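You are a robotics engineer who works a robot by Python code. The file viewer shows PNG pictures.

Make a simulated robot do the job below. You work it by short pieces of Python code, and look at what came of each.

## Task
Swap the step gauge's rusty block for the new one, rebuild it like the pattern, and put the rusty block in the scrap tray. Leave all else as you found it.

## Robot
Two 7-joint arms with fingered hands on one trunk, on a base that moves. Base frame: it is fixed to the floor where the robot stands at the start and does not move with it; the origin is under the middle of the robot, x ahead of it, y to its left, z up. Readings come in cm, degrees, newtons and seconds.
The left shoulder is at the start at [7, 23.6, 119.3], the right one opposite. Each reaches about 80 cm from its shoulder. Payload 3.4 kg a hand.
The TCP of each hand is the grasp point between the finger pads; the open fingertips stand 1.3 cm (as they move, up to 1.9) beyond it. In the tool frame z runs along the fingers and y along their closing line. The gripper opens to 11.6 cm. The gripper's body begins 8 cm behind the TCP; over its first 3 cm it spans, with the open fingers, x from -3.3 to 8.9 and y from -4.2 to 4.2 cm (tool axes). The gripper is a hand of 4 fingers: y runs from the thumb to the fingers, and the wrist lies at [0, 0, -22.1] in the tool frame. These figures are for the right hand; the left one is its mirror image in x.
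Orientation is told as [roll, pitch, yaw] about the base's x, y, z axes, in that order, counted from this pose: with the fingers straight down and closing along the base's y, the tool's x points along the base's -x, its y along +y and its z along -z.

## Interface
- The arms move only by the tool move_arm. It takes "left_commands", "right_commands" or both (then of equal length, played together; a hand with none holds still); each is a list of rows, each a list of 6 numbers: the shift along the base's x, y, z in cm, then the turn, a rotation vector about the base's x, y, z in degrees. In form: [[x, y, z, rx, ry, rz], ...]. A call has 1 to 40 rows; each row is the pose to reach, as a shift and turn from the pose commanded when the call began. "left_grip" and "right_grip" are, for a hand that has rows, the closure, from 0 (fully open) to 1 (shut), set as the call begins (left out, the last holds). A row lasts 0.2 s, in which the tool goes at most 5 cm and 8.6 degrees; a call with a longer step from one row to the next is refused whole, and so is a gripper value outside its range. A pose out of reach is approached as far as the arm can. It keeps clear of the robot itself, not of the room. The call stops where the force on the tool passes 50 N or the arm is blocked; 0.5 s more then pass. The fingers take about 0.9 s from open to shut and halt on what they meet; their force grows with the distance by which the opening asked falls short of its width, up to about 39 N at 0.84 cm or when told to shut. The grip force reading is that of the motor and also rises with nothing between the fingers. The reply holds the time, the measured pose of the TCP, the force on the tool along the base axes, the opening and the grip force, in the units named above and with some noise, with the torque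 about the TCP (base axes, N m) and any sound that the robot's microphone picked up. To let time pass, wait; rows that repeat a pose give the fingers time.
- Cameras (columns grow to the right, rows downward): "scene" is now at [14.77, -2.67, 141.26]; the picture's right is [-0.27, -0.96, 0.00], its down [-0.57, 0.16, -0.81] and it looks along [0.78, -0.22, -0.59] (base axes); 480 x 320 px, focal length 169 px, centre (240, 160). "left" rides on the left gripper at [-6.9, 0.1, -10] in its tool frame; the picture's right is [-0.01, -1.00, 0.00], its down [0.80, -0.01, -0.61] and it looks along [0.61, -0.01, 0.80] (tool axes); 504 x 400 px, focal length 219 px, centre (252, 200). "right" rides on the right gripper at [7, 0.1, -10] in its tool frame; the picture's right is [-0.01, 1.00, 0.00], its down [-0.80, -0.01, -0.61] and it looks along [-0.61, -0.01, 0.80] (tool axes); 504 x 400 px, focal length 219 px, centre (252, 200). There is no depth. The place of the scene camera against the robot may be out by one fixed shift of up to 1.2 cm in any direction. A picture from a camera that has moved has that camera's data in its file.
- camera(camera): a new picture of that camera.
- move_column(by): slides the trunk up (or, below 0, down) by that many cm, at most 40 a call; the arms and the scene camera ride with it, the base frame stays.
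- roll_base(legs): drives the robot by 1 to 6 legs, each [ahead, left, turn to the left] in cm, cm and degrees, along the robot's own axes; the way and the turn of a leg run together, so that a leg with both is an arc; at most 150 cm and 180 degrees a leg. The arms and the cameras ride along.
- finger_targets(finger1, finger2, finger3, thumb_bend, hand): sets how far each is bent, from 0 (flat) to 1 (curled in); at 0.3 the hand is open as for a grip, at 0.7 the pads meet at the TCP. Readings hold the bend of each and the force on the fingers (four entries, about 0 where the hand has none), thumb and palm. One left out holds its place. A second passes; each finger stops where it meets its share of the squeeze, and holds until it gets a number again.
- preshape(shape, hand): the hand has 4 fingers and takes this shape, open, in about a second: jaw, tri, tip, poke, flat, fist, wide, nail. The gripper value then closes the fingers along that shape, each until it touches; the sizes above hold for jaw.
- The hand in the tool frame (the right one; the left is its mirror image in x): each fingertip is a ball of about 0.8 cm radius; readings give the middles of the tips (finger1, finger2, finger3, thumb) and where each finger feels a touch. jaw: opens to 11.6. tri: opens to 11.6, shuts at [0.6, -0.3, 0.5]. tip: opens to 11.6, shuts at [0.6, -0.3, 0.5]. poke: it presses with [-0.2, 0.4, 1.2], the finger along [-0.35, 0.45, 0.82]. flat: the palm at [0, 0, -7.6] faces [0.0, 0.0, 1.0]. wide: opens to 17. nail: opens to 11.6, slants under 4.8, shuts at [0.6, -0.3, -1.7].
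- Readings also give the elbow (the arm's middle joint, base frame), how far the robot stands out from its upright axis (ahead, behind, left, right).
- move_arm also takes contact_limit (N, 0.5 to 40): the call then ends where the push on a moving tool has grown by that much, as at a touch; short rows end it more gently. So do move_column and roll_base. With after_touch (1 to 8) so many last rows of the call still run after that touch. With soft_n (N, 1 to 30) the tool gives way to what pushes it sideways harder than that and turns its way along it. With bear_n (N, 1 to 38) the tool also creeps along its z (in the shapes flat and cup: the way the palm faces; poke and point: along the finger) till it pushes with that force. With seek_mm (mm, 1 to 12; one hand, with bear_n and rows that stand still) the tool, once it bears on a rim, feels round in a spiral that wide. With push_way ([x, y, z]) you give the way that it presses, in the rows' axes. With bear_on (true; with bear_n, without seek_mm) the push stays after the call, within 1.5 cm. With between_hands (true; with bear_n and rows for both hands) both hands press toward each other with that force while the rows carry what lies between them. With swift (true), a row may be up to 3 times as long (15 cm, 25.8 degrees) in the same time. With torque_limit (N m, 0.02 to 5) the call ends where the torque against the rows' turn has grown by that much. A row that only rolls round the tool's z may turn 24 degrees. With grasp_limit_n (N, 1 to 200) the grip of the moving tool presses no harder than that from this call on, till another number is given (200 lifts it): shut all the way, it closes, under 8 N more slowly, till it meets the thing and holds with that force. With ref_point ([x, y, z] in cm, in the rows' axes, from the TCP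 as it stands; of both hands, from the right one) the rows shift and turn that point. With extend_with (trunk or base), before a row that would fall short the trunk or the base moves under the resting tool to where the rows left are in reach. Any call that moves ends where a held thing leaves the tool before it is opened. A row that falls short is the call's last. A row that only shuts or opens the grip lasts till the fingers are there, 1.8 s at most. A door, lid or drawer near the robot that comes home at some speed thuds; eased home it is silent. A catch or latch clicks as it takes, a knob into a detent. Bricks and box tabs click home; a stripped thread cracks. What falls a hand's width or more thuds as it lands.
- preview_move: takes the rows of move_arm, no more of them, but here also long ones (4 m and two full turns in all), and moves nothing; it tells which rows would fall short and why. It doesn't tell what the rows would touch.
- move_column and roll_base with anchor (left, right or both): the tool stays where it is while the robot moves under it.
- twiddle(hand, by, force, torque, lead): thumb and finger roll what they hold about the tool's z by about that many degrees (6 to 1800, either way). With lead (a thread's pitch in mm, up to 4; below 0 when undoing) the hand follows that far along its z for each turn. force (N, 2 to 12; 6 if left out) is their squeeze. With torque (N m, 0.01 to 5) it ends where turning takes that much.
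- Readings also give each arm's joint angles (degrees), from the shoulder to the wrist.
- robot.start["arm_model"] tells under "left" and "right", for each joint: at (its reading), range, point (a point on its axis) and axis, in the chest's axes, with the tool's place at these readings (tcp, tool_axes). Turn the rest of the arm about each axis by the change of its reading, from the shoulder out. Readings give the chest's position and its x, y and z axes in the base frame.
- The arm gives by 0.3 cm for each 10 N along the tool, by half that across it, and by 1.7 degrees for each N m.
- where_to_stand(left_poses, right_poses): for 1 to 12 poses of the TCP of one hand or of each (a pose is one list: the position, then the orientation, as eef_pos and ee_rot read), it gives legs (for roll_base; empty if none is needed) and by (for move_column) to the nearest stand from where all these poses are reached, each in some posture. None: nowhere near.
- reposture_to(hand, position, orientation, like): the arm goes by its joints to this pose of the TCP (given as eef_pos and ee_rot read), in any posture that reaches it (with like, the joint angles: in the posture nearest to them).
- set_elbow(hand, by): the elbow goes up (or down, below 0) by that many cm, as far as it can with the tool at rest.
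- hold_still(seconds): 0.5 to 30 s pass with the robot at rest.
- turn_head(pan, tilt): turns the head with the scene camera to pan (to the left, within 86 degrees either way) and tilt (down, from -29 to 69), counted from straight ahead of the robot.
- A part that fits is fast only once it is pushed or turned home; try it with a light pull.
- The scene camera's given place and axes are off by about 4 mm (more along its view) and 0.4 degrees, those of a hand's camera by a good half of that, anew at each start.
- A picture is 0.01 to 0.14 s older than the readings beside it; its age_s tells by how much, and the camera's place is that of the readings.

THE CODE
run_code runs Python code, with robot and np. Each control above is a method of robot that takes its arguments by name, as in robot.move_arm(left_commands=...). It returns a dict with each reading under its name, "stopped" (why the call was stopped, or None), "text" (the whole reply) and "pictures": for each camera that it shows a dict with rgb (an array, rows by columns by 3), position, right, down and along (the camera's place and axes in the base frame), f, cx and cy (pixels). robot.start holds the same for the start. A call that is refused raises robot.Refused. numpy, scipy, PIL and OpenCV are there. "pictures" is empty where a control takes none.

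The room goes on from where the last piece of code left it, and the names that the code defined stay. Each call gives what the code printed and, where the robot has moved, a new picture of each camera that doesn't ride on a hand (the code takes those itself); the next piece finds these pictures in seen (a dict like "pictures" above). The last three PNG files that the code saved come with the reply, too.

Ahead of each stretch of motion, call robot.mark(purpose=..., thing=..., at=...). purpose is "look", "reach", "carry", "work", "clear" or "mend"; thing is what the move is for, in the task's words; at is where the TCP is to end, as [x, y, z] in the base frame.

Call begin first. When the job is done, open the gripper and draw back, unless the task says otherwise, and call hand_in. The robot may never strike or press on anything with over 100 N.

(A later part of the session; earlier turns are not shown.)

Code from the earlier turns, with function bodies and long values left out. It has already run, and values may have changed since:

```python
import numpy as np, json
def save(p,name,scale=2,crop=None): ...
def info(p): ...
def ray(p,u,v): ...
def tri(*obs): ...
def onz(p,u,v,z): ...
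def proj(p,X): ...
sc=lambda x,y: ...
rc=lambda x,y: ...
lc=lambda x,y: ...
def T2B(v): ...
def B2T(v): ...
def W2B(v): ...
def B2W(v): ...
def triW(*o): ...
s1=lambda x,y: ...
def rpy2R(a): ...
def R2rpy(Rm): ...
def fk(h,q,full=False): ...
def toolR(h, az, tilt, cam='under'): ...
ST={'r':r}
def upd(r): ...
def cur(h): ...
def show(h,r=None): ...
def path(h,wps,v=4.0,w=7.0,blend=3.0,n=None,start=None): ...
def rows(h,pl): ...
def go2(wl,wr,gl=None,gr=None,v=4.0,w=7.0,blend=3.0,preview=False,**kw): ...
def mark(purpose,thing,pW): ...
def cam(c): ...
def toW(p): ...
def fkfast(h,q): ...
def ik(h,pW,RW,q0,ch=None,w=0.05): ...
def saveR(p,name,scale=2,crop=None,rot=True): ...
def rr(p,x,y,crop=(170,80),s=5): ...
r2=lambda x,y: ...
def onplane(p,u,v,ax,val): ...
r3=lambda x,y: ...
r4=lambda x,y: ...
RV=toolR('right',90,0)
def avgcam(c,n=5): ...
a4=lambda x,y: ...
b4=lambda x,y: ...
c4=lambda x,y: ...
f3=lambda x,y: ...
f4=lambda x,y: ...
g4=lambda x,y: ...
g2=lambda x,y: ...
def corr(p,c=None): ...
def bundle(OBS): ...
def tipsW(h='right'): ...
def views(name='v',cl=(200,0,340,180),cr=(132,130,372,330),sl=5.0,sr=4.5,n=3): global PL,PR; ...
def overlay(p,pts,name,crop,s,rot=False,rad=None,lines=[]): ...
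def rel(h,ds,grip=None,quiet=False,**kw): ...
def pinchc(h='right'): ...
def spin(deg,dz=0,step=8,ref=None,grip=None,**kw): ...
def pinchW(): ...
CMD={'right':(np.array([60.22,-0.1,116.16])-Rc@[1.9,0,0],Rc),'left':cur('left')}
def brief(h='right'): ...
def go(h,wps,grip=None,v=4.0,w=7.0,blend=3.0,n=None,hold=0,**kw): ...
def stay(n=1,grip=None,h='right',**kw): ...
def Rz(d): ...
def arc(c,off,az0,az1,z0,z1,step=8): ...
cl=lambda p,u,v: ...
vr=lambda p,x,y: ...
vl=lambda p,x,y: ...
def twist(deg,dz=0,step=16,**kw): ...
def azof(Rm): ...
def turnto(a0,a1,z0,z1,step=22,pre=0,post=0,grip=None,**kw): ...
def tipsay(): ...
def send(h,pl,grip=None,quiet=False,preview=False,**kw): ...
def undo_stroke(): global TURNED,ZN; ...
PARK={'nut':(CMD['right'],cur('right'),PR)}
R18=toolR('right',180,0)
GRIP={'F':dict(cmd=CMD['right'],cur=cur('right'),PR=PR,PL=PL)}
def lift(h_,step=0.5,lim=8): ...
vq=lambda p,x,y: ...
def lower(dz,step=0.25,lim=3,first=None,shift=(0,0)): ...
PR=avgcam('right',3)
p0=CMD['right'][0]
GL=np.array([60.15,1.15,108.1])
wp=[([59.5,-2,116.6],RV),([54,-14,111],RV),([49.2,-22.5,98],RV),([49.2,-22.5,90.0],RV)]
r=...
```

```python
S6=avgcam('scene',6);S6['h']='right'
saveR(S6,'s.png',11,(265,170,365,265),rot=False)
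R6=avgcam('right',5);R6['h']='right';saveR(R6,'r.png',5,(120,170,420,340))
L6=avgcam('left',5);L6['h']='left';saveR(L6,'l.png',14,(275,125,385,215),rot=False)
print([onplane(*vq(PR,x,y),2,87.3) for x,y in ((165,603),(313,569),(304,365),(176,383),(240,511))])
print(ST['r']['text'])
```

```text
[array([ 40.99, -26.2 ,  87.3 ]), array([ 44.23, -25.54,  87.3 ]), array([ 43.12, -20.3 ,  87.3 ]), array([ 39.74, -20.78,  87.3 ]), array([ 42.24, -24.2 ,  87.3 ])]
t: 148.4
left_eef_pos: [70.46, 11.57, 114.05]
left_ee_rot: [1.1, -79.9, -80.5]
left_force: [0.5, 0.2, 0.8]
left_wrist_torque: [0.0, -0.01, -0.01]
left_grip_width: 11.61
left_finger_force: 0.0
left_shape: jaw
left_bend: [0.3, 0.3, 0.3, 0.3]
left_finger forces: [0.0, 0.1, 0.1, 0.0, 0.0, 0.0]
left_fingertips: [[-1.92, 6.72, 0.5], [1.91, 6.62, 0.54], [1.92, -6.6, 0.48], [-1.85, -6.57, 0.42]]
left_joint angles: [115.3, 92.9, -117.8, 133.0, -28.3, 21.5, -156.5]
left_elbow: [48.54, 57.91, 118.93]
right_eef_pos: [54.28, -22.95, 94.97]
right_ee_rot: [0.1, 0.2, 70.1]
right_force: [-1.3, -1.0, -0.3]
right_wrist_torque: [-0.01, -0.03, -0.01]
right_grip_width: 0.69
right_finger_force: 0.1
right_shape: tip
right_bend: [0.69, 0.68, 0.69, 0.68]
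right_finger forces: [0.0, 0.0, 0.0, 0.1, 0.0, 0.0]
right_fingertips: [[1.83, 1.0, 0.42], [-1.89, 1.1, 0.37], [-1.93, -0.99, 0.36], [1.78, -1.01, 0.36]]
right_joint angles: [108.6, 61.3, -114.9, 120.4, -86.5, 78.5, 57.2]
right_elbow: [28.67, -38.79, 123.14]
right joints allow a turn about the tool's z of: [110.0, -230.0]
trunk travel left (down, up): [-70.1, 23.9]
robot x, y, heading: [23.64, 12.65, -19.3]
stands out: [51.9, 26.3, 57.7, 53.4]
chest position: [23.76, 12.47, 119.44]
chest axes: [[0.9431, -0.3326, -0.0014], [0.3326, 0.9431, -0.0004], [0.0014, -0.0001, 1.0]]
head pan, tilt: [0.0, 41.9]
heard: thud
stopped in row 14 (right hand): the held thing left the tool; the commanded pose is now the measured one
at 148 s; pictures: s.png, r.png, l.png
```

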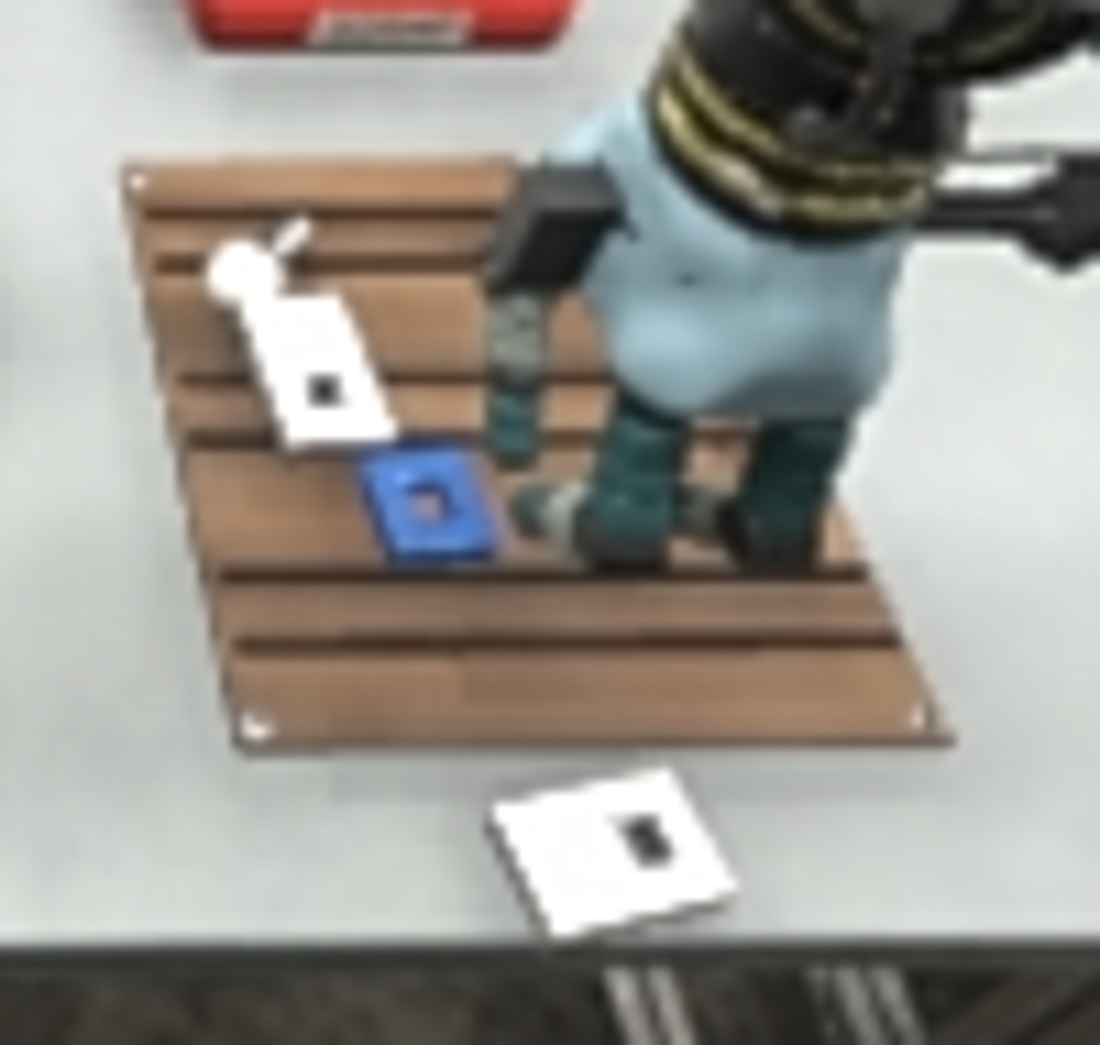

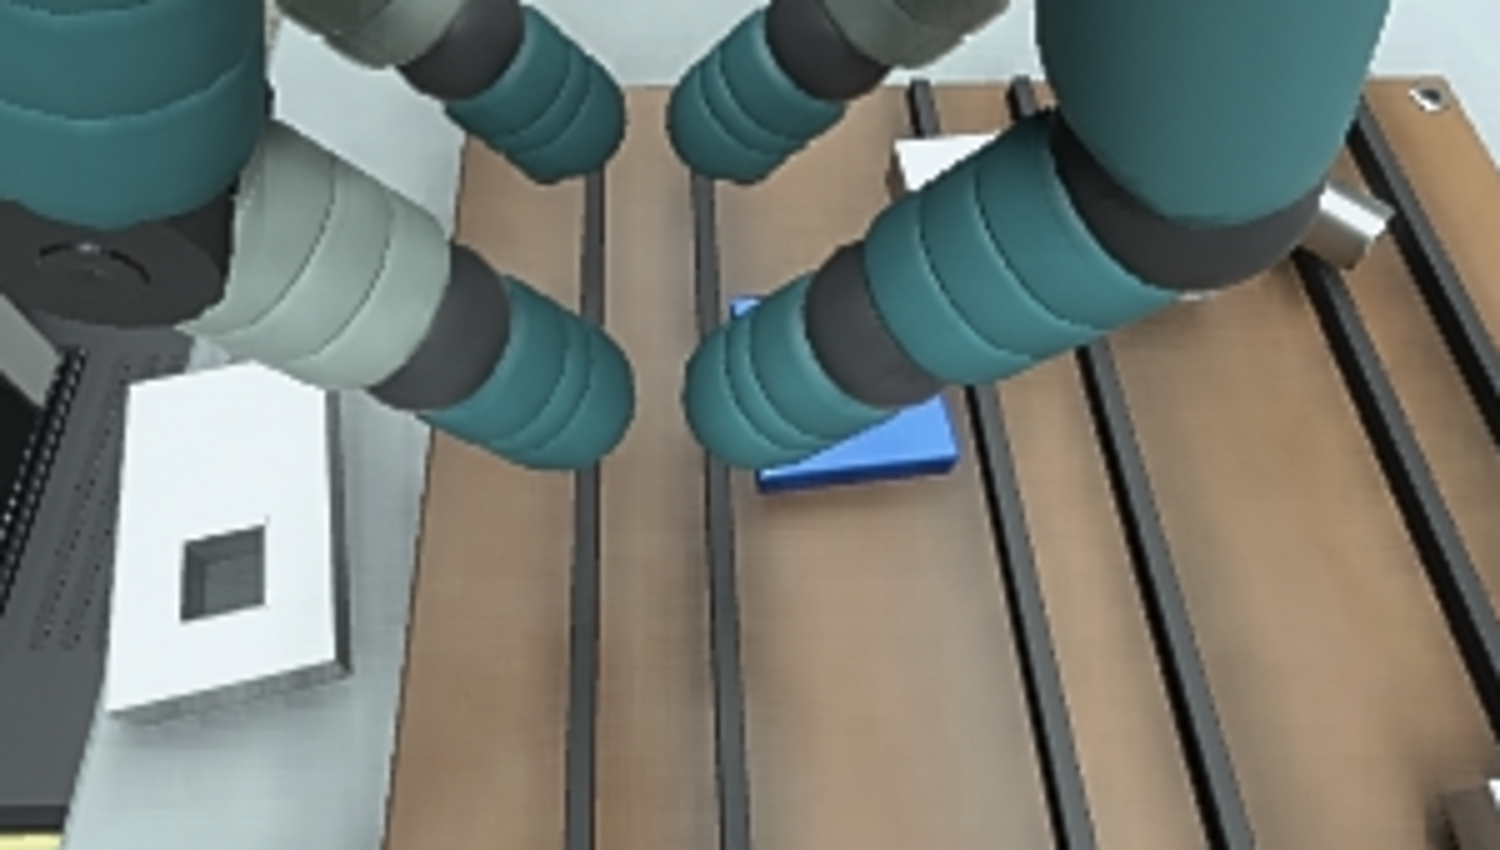

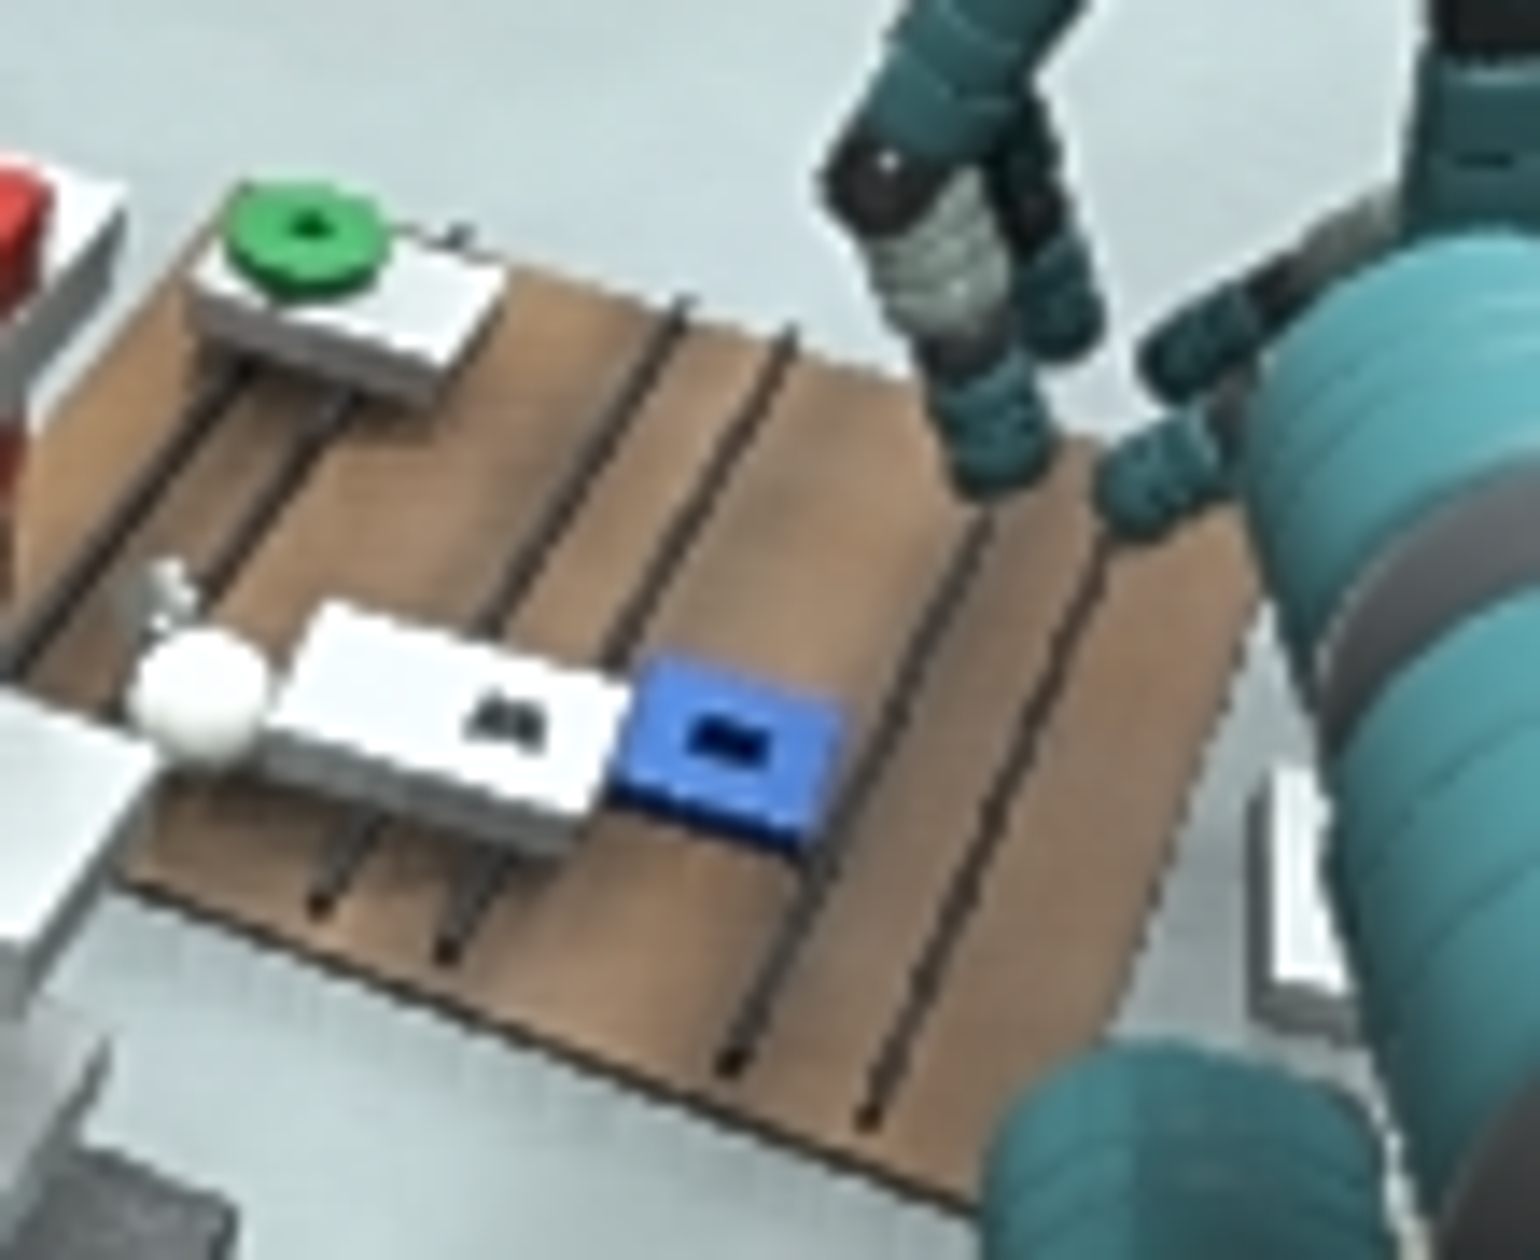

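```python
RA=toolR('right',12.3,0);LC=np.array([42.05,-23.15])
wp=[([44,-23,94.5],toolR('right',40,0)),([LC[0],LC[1],92.5],toolR('right',16,0)),([LC[0],LC[1],90.0],RA)]
go('right',wp+[([LC[0],LC[1],87.4],RA)],preview=True)
mark('mend','fallen second block',[LC[0],LC[1],87.5])
r=upd(robot.preshape(shape='jaw',hand='right'));print(r['right_fingertips'])
r=go('right',wp,grip=0.40,hold=1,blend=1.5)
views(cl=(260,110,390,230),sl=6,cr=(92,130,412,400),sr=3.3)
```

```text
every row is in reach
[[1.86, 6.22, 0.57], [-1.93, 6.1, 0.61], [-1.94, -6.48, 0.46], [1.85, -6.25, 0.61]]
t 153.5 p [ 42.06 -22.97  90.17] err [0.01 0.18 0.17] [ 0.6  0.1 -0.1] F [-0.1  0.3 -0.1] T [-0.02 -0.02  0.02] w 7.0 ff [0.1, 0.0, 0.1, 0.0, 0.1, 0.0] q [104, 70, -121, 135, -99, 74, 142]
at 153 s; pictures: scene, v.png
```

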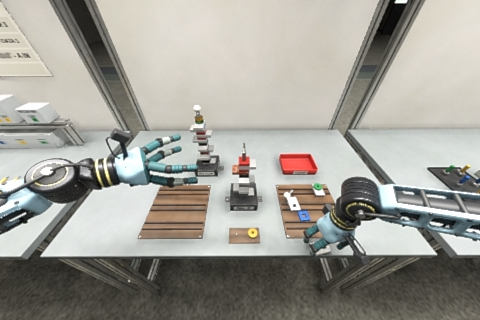

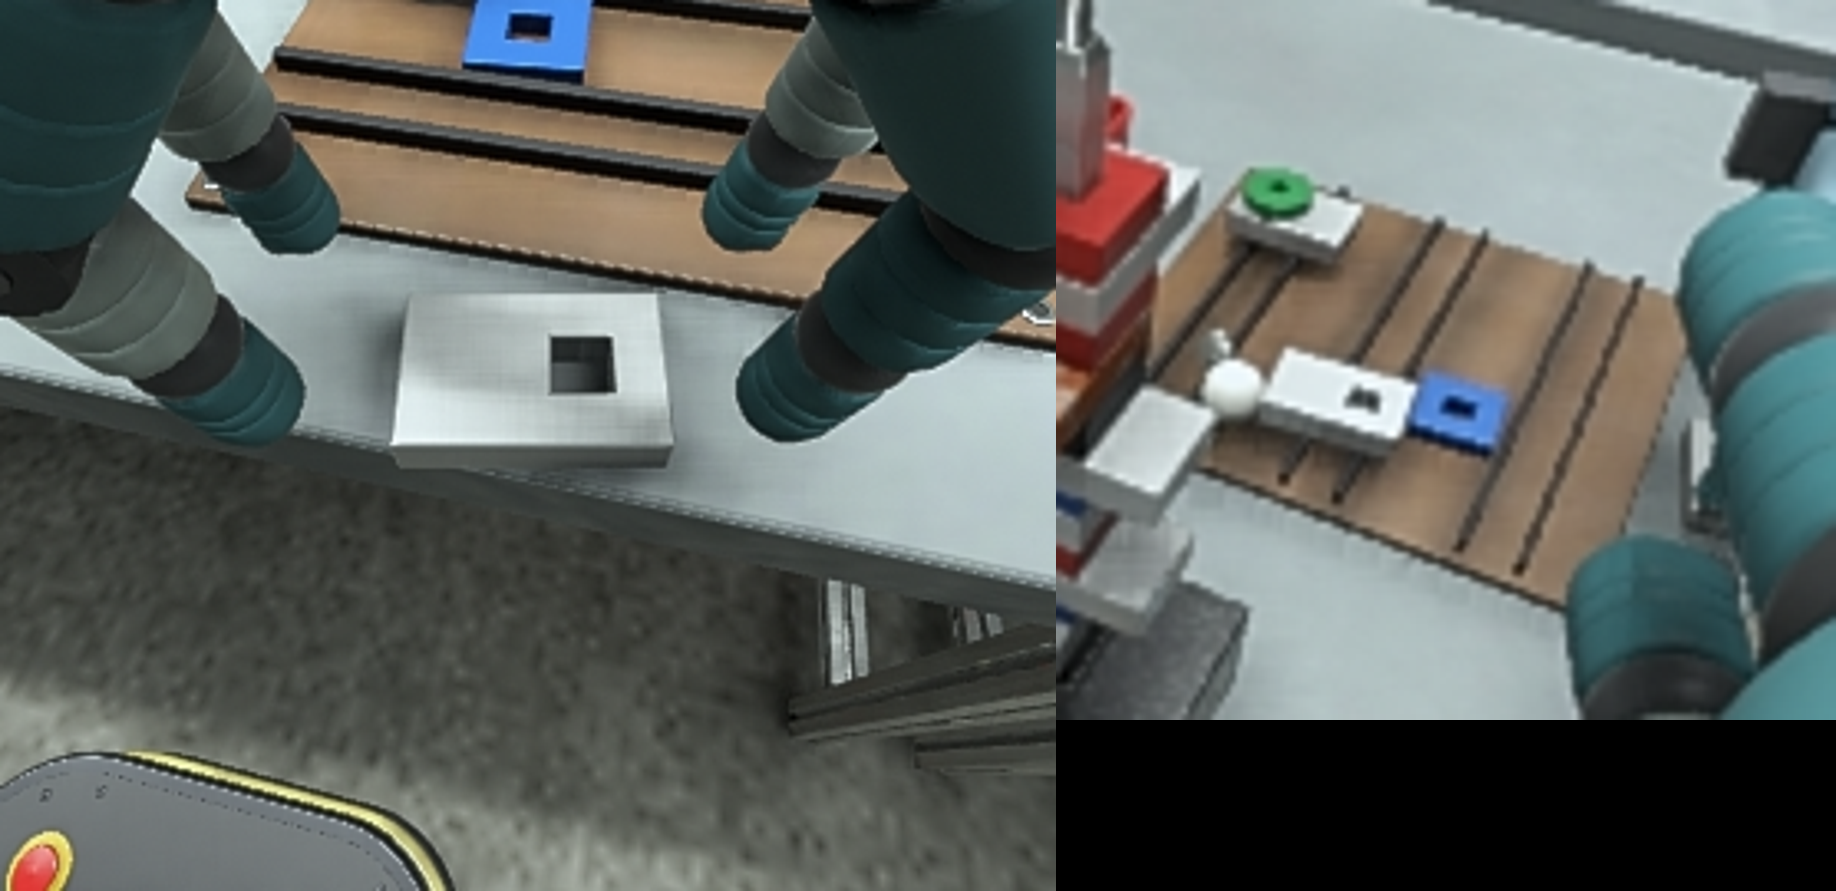

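```python
p,Rm=cur('right')
for z in (87.1,87.3,87.5):
    C=np.array([onplane(*vq(PR,x,y),2,z) for x,y in ((410,294),(658,293),(674,443),(391,443))])
    print(z,np.round(np.linalg.norm(C-np.roll(C,-1,0),axis=1),2),np.round(Rm.T@(C.mean(0)-p),2),C.mean(0))
pF,RF=GRIP['F']['cur'];C=np.array([onplane(*vr(GRIP['F']['PR'],x,y),2,110.0) for x,y in ((408,217),(641,216),(680,576),(367,577))]);print('F',np.round(np.linalg.norm(C-np.roll(C,-1,0),axis=1),2),np.round(RF.T@(C.mean(0)-pF),2))
print('blue',[onplane(*vq(PR,x,y),2,87.1) for x,y in ((464,66),(584,72),(529,26))])
```

```text
87.1 [5.4  3.36 5.37 3.34] [-0.15 -0.22  3.07] [ 42.245  -23.1225  87.1   ]
87.3 [5.33 3.32 5.29 3.29] [-0.04 -0.22  2.87] [ 42.1425 -23.145   87.3   ]
87.5 [5.24 3.26 5.2  3.24] [ 0.06 -0.21  2.67] [ 42.045  -23.1625  87.5   ]
F [3.3  5.33 3.4  5.33] [-0.38  0.1  -0.02]
blue [array([ 50.92, -19.37,  87.1 ]), array([ 51.33, -22.73,  87.1 ]), array([ 53.06, -20.8 ,  87.1 ])]
at 153 s; pictures: none, as the robot has not moved
```

```python
r=lower(3.1,first=1.6,shift=(0.13,-0.16),lim=2.5);tipsay()
p0,R_=CMD['right']
r=send('right',[(p0+[0,0,0.05],R_)]*5,grip=1,grasp_limit_n=14);tipsay()
views(cl=(260,110,390,230),sl=6,cr=(92,130,412,400),sr=3.3)
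```

```text
t 155.6 p [ 42.28 -23.11  87.91] err [ 0.1  0.2 -0. ] [ 0.5  0.1 -0.1] F [-0.1  0.3  1. ] T [-0.05 -0.02  0.03] w 6.97 ff [0.0, 0.0, 0.8, 0.0, 0.1, 0.0] q [101, 69, -122, 133, -102, 71, 143]
  >> stopped in row 6 (right hand): the force on the tool changed by as much as was asked; the commanded pose now lies on the row's line, as far along as the tool got []
   tips [[1.89, 4.32, 0.53], [-1.96, 4.21, 0.48], [-1.93, -4.36, 0.53], [1.8, -4.23, 0.45]] touch [None, None, [-1.98, -4.68, 1.26], None]
t 158.0 p [ 42.28 -23.    88.3 ] err [0.1  0.31 0.34] [ 0.5  0.1 -0.1] F [ 1.3 -0.2  5.9] T [-0.05  0.01  0.01] w 3.88 ff [7.5, 6.9, 7.4, 0.0, 9.1, 0.0] q [102, 69, -122, 133, -102, 72, 143]
   tips [[1.92, 2.55, 0.37], [-1.95, 2.38, 0.49], [-1.84, -2.68, 0.41], [1.81, -2.64, 0.43]] touch [[1.72, 2.58, 1.23], [-1.45, 2.64, 1.2], [-1.5, -2.76, 1.22], [1.54, -2.66, 1.1]]
at 158 s; pictures: scene, v.png
```

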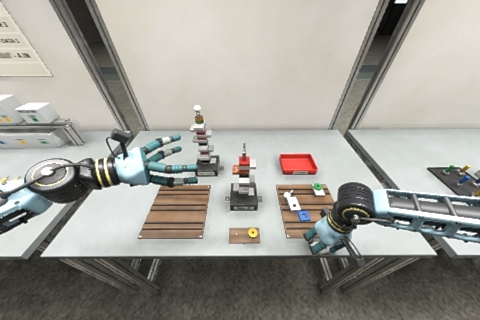

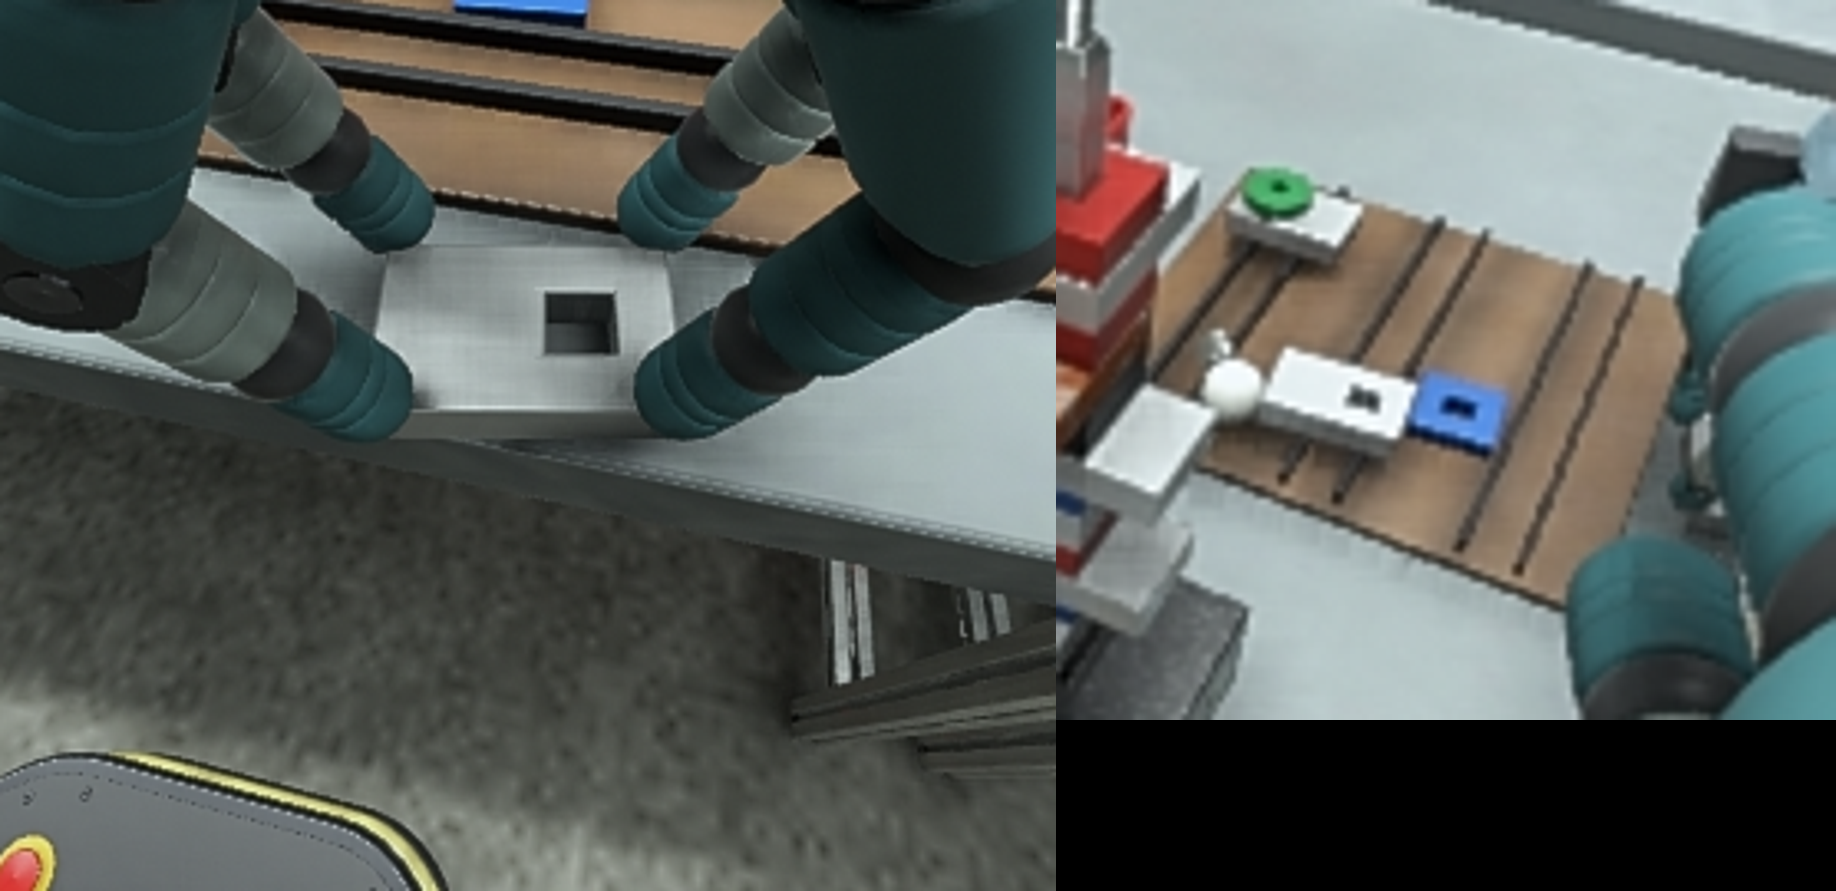

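```python
p0,R_=CMD['right'];p,Rm=cur('right')
C=np.array([onplane(*vq(PR,x,y),2,87.25) for x,y in ((384,249),(665,248))]);print(np.round([Rm.T@(c-p) for c in C],2))
p1=p0+R_@[1.85,-0.05,0]
r=send('right',[(p0+[0,0,0.3],R_)]*2+[((p0+p1)/2+[0,0,0.35],R_),(p1+[0,0,0.2],R_)],grip=0.43,quiet=True)
r=lower(1.1,step=0.2,lim=2.5);tipsay()
views(cl=(260,110,390,230),sl=6,cr=(92,130,412,400),sr=3.3)
```

```text
[[-1.58  2.59  1.07]
 [-1.54 -2.89  1.02]]
t 161.2 p [ 40.38 -23.38  87.26] err [-0.    0.37 -0.  ] [ 0.5  0.1 -0.1] F [-1.  -1.1  0.7] T [-0.02 -0.05  0.03] w 6.7 ff [0.0, 0.1, 1.1, 0.1, 0.0, 0.0] q [100, 72, -123, 137, -105, 71, 144]
  >> stopped in row 6 (right hand): the force on the tool changed by as much as was asked; the commanded pose now lies on the row's line, as far along as the tool got []
   tips [[1.93, 4.19, 0.56], [-1.94, 4.06, 0.51], [-1.84, -4.15, 0.46], [1.8, -4.15, 0.5]] touch [None, None, [-1.91, -4.57, 1.26], None]
at 161 s; pictures: scene, v.png
```

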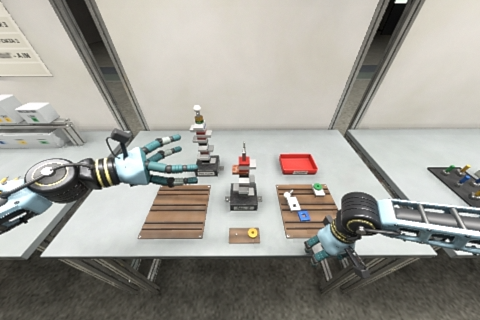

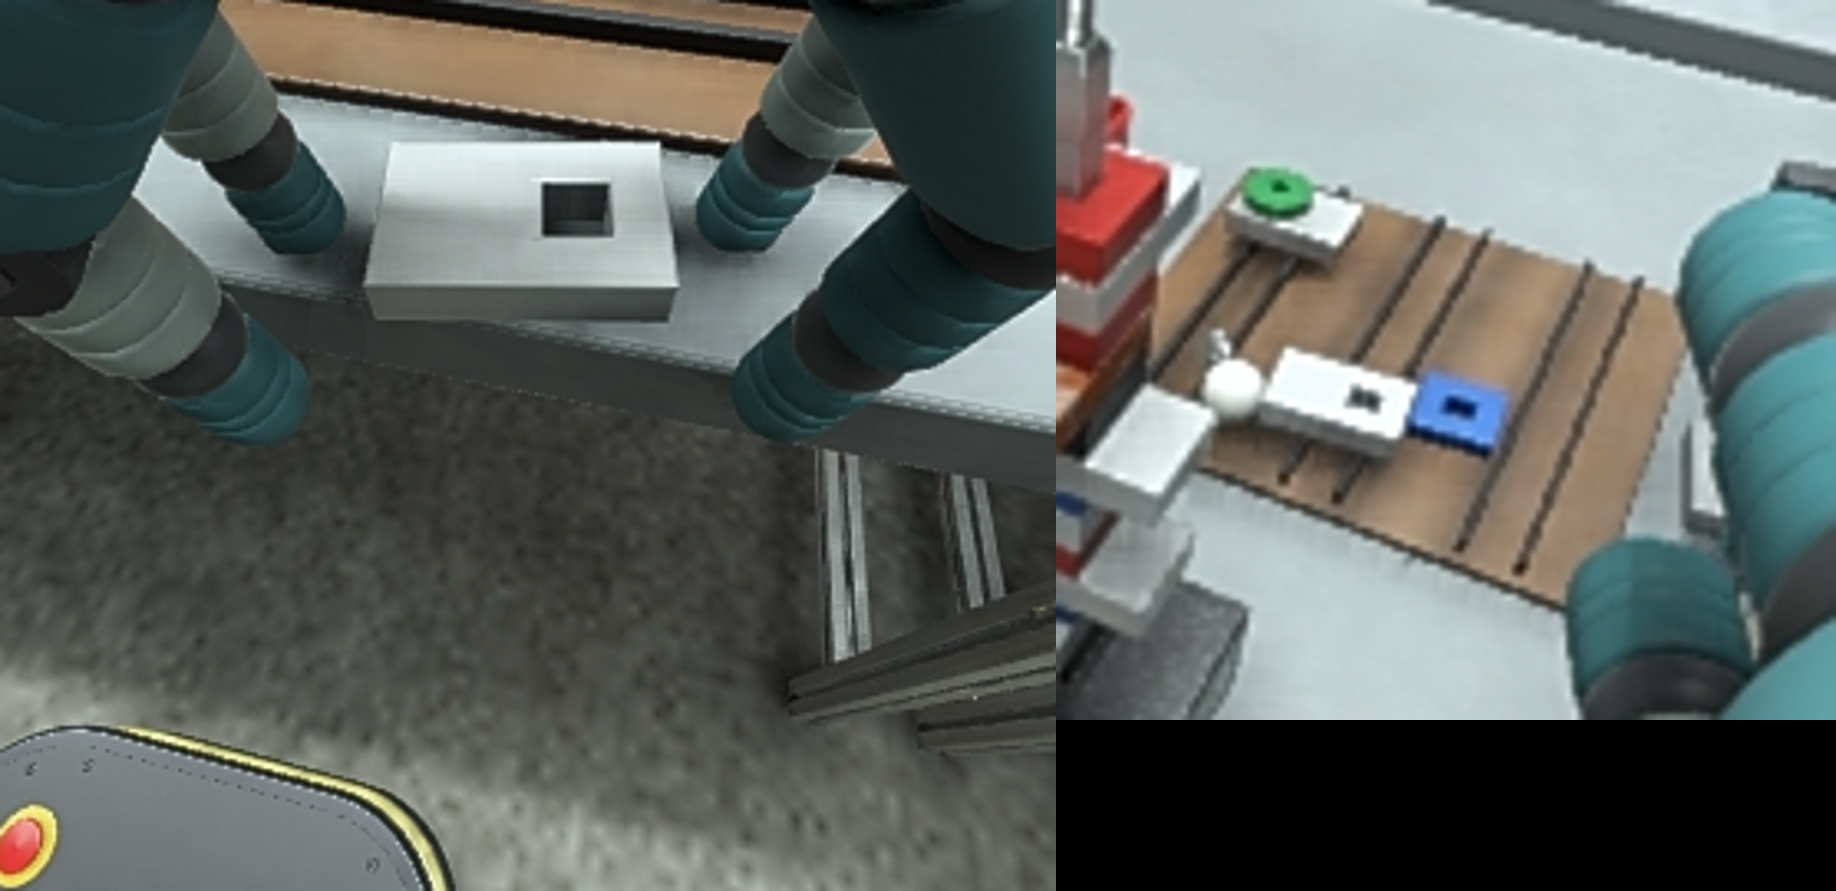

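```python
p0,R_=CMD['right']
r=send('right',[(p0+[0,0,0.04],R_)]*7,grip=1,grasp_limit_n=14);tipsay()
ff=r['right_finger forces']
if min(ff[1],ff[2])>3:
    p0,R_=CMD['right']
    r=send('right',[(p0+[0,0,0.3],R_),(p0+[0.1,0,0.8],R_),(p0+[0.5,0,1.5],R_),(p0+[1.2,0,2.2],R_)]);tipsay()
views(cl=(260,110,390,230),sl=6,cr=(92,130,412,400),sr=3.3)
```

```text
t 167.6 p [ 40.49 -23.53  87.37] err [0.11 0.22 0.07] [ 0.6  0.2 -0.1] F [-0.   0.2 -0.3] T [ 0.01 -0.01 -0.01] w 1.19 ff [0.0, 12.0, 11.8, 0.1, 0.1, 0.0] q [100, 72, -123, 136, -105, 71, 143]
   tips [[1.84, 0.73, 0.48], [-1.97, 3.24, 0.49], [-1.94, -3.29, 0.51], [1.84, -0.37, 0.43]] touch [None, [-1.93, 2.64, 0.56], [-1.88, -2.84, 0.46], None]
t 168.9 p [ 41.61 -23.54  89.55] err [0.02 0.22 0.05] [ 0.4  0.3 -0. ] F [ 0.2  0.2 -0.7] T [-0.02  0.02 -0.02] w 1.19 ff [0.0, 11.7, 11.8, 0.0, 0.0, 0.0] q [102, 72, -120, 136, -100, 74, 141]
   tips [[1.84, 0.73, 0.48], [-1.97, 3.24, 0.49], [-1.94, -3.29, 0.51], [1.84, -0.37, 0.43]] touch [None, [-1.72, 2.54, 0.52], [-1.86, -2.71, 0.51], None]
at 169 s; pictures: scene, v.png
```

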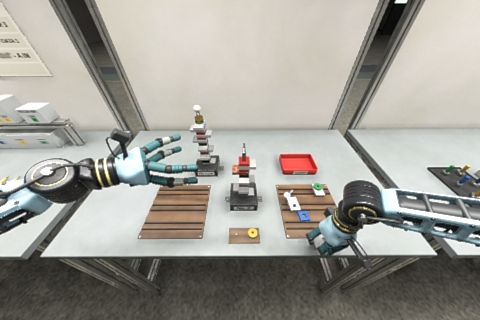

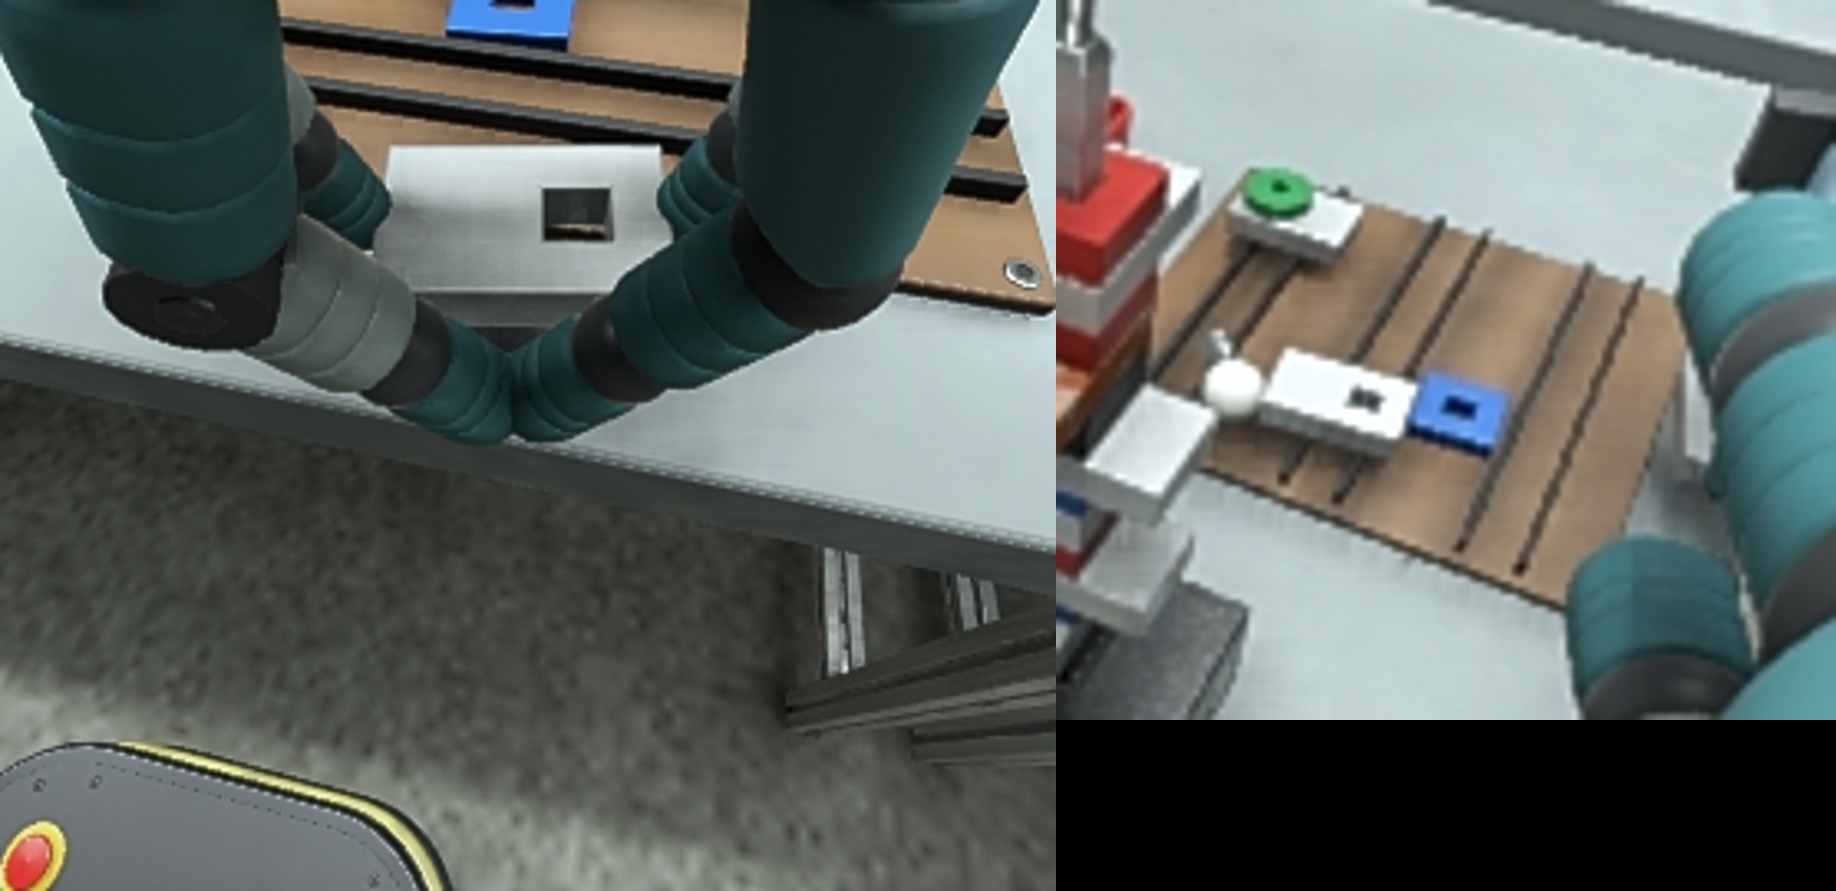

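```python
RZ=toolR('right',0,0)
mark('mend','second block onto the rails',[54.4,-27.2,88.8])
wp=[([45,-25,90.4],toolR('right',9,0)),([54.4,-27.3,90.4],RZ),([54.4,-27.3,89.7],RZ)]
if go('right',wp,preview=True):
    r=go('right',wp,v=2.2,blend=1.0)
    if not r['stopped']:
        r=lower(1.4,lim=2.5);tipsay()
    views(cl=(260,110,390,230),sl=6,cr=(92,130,412,400),sr=3.3)
```

```text
every row is in reach
t 171.6 p [ 54.45 -27.08  89.71] err [0.05 0.22 0.01] [ 0.3 -0.1  0.3] F [-0.  -0.2 -1.9] T [-0.02  0.05 -0.03] w 1.19 ff [0.0, 11.6, 11.7, 0.1, 0.0, 0.0] q [100, 59, -116, 105, -89, 72, 134]
t 173.6 p [ 54.58 -27.14  88.64] err [0.18 0.16 0.  ] [ 0.3 -0.2  0.3] F [ 0.7 -0.5  0.6] T [ 0.02 -0.02 -0.04] w 1.19 ff [0.1, 12.3, 12.5, 0.0, 0.0, 0.0] q [99, 59, -116, 104, -90, 71, 135]
  >> stopped in row 6 (right hand): the force on the tool changed by as much as was asked; the commanded pose now lies on the row's line, as far along as the tool got []
   tips [[1.84, 0.73, 0.48], [-1.97, 3.24, 0.49], [-1.94, -3.29, 0.51], [1.84, -0.37, 0.43]] touch [None, [-1.71, 2.6, 0.48], [-1.94, -2.81, 0.5], None]
at 174 s; pictures: scene, v.png
```

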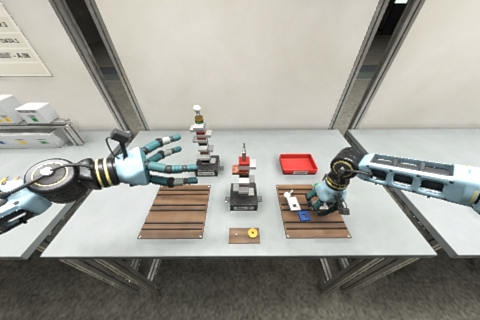

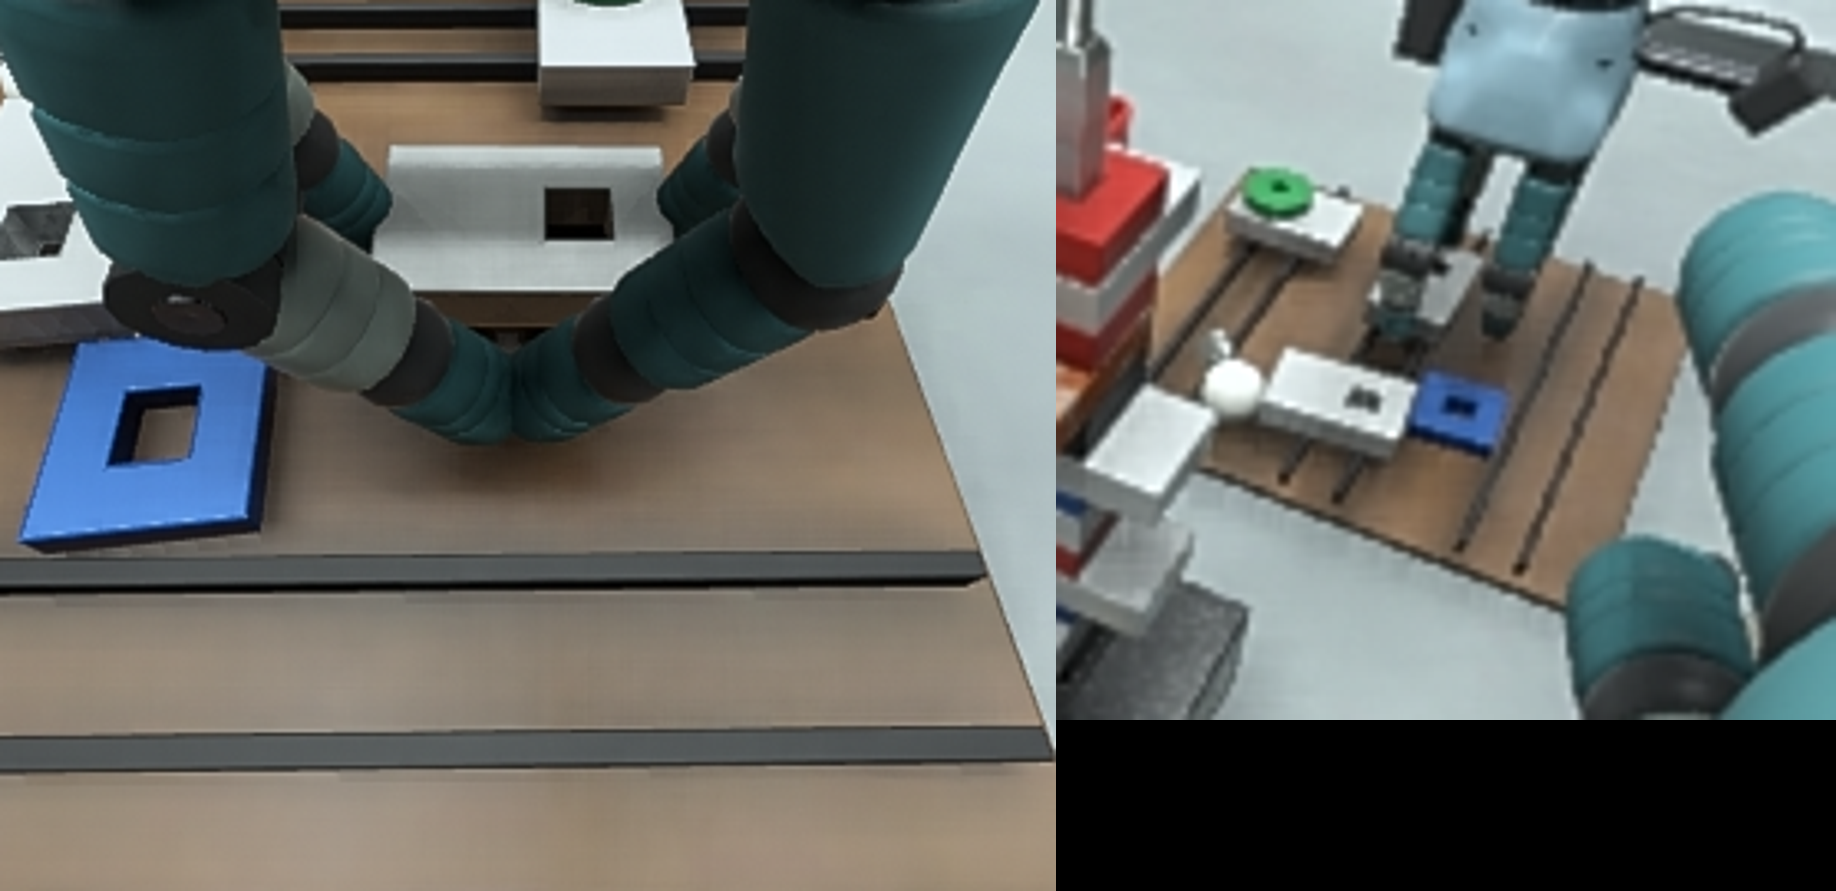

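```python
mark('clear','second block',[54.4,-27.3,95])
r=stay(2,grip=0.44,quiet=True)
PR=avgcam('right',3);PR['h']='right';PARK['L']=(CMD['right'],cur('right'),PR)
saveR(PR,'pk.png',3.3,(92,130,412,400))
PO=np.array([1.9,0,0.42])
def tcp(pinch,Rm): return np.array(pinch,float)-Rm@PO
RT35=toolR('right',90,35)
PIN_R=np.array([60.16,-0.5,105.3])
mark('reach','third block with its red spacer',tcp(PIN_R,RT35))
p0=CMD['right'][0]
r=go('right',[(p0+[0,0,3.5],RZ)],v=2.0,quiet=True) if False else None
wp=[(p0+[0,0,5],RZ),([57,-19,104],toolR('right',50,18)),(tcp([60.16,-8,108.5],RT35),RT35),(tcp([60.16,-2.5,107.5],RT35),RT35)]
if go('right',wp,preview=True):
    r=go('right',wp,hold=1,blend=2.5)
    views()
```

```text
every row is in reach
t 180.4 p [ 60.12  -1.07 108.89] err [-0.04  0.11 -0.04] [0.  0.3 0.2] F [0.4 0.5 0.2] T [-0.    0.04  0.  ] w 6.51 ff [0.1, 0.1, 0.0, 0.1, 0.1, 0.0] q [100, 34, -91, 85, -59, 68, 49]
at 180 s; pictures: scene, pk.png, v.png
```

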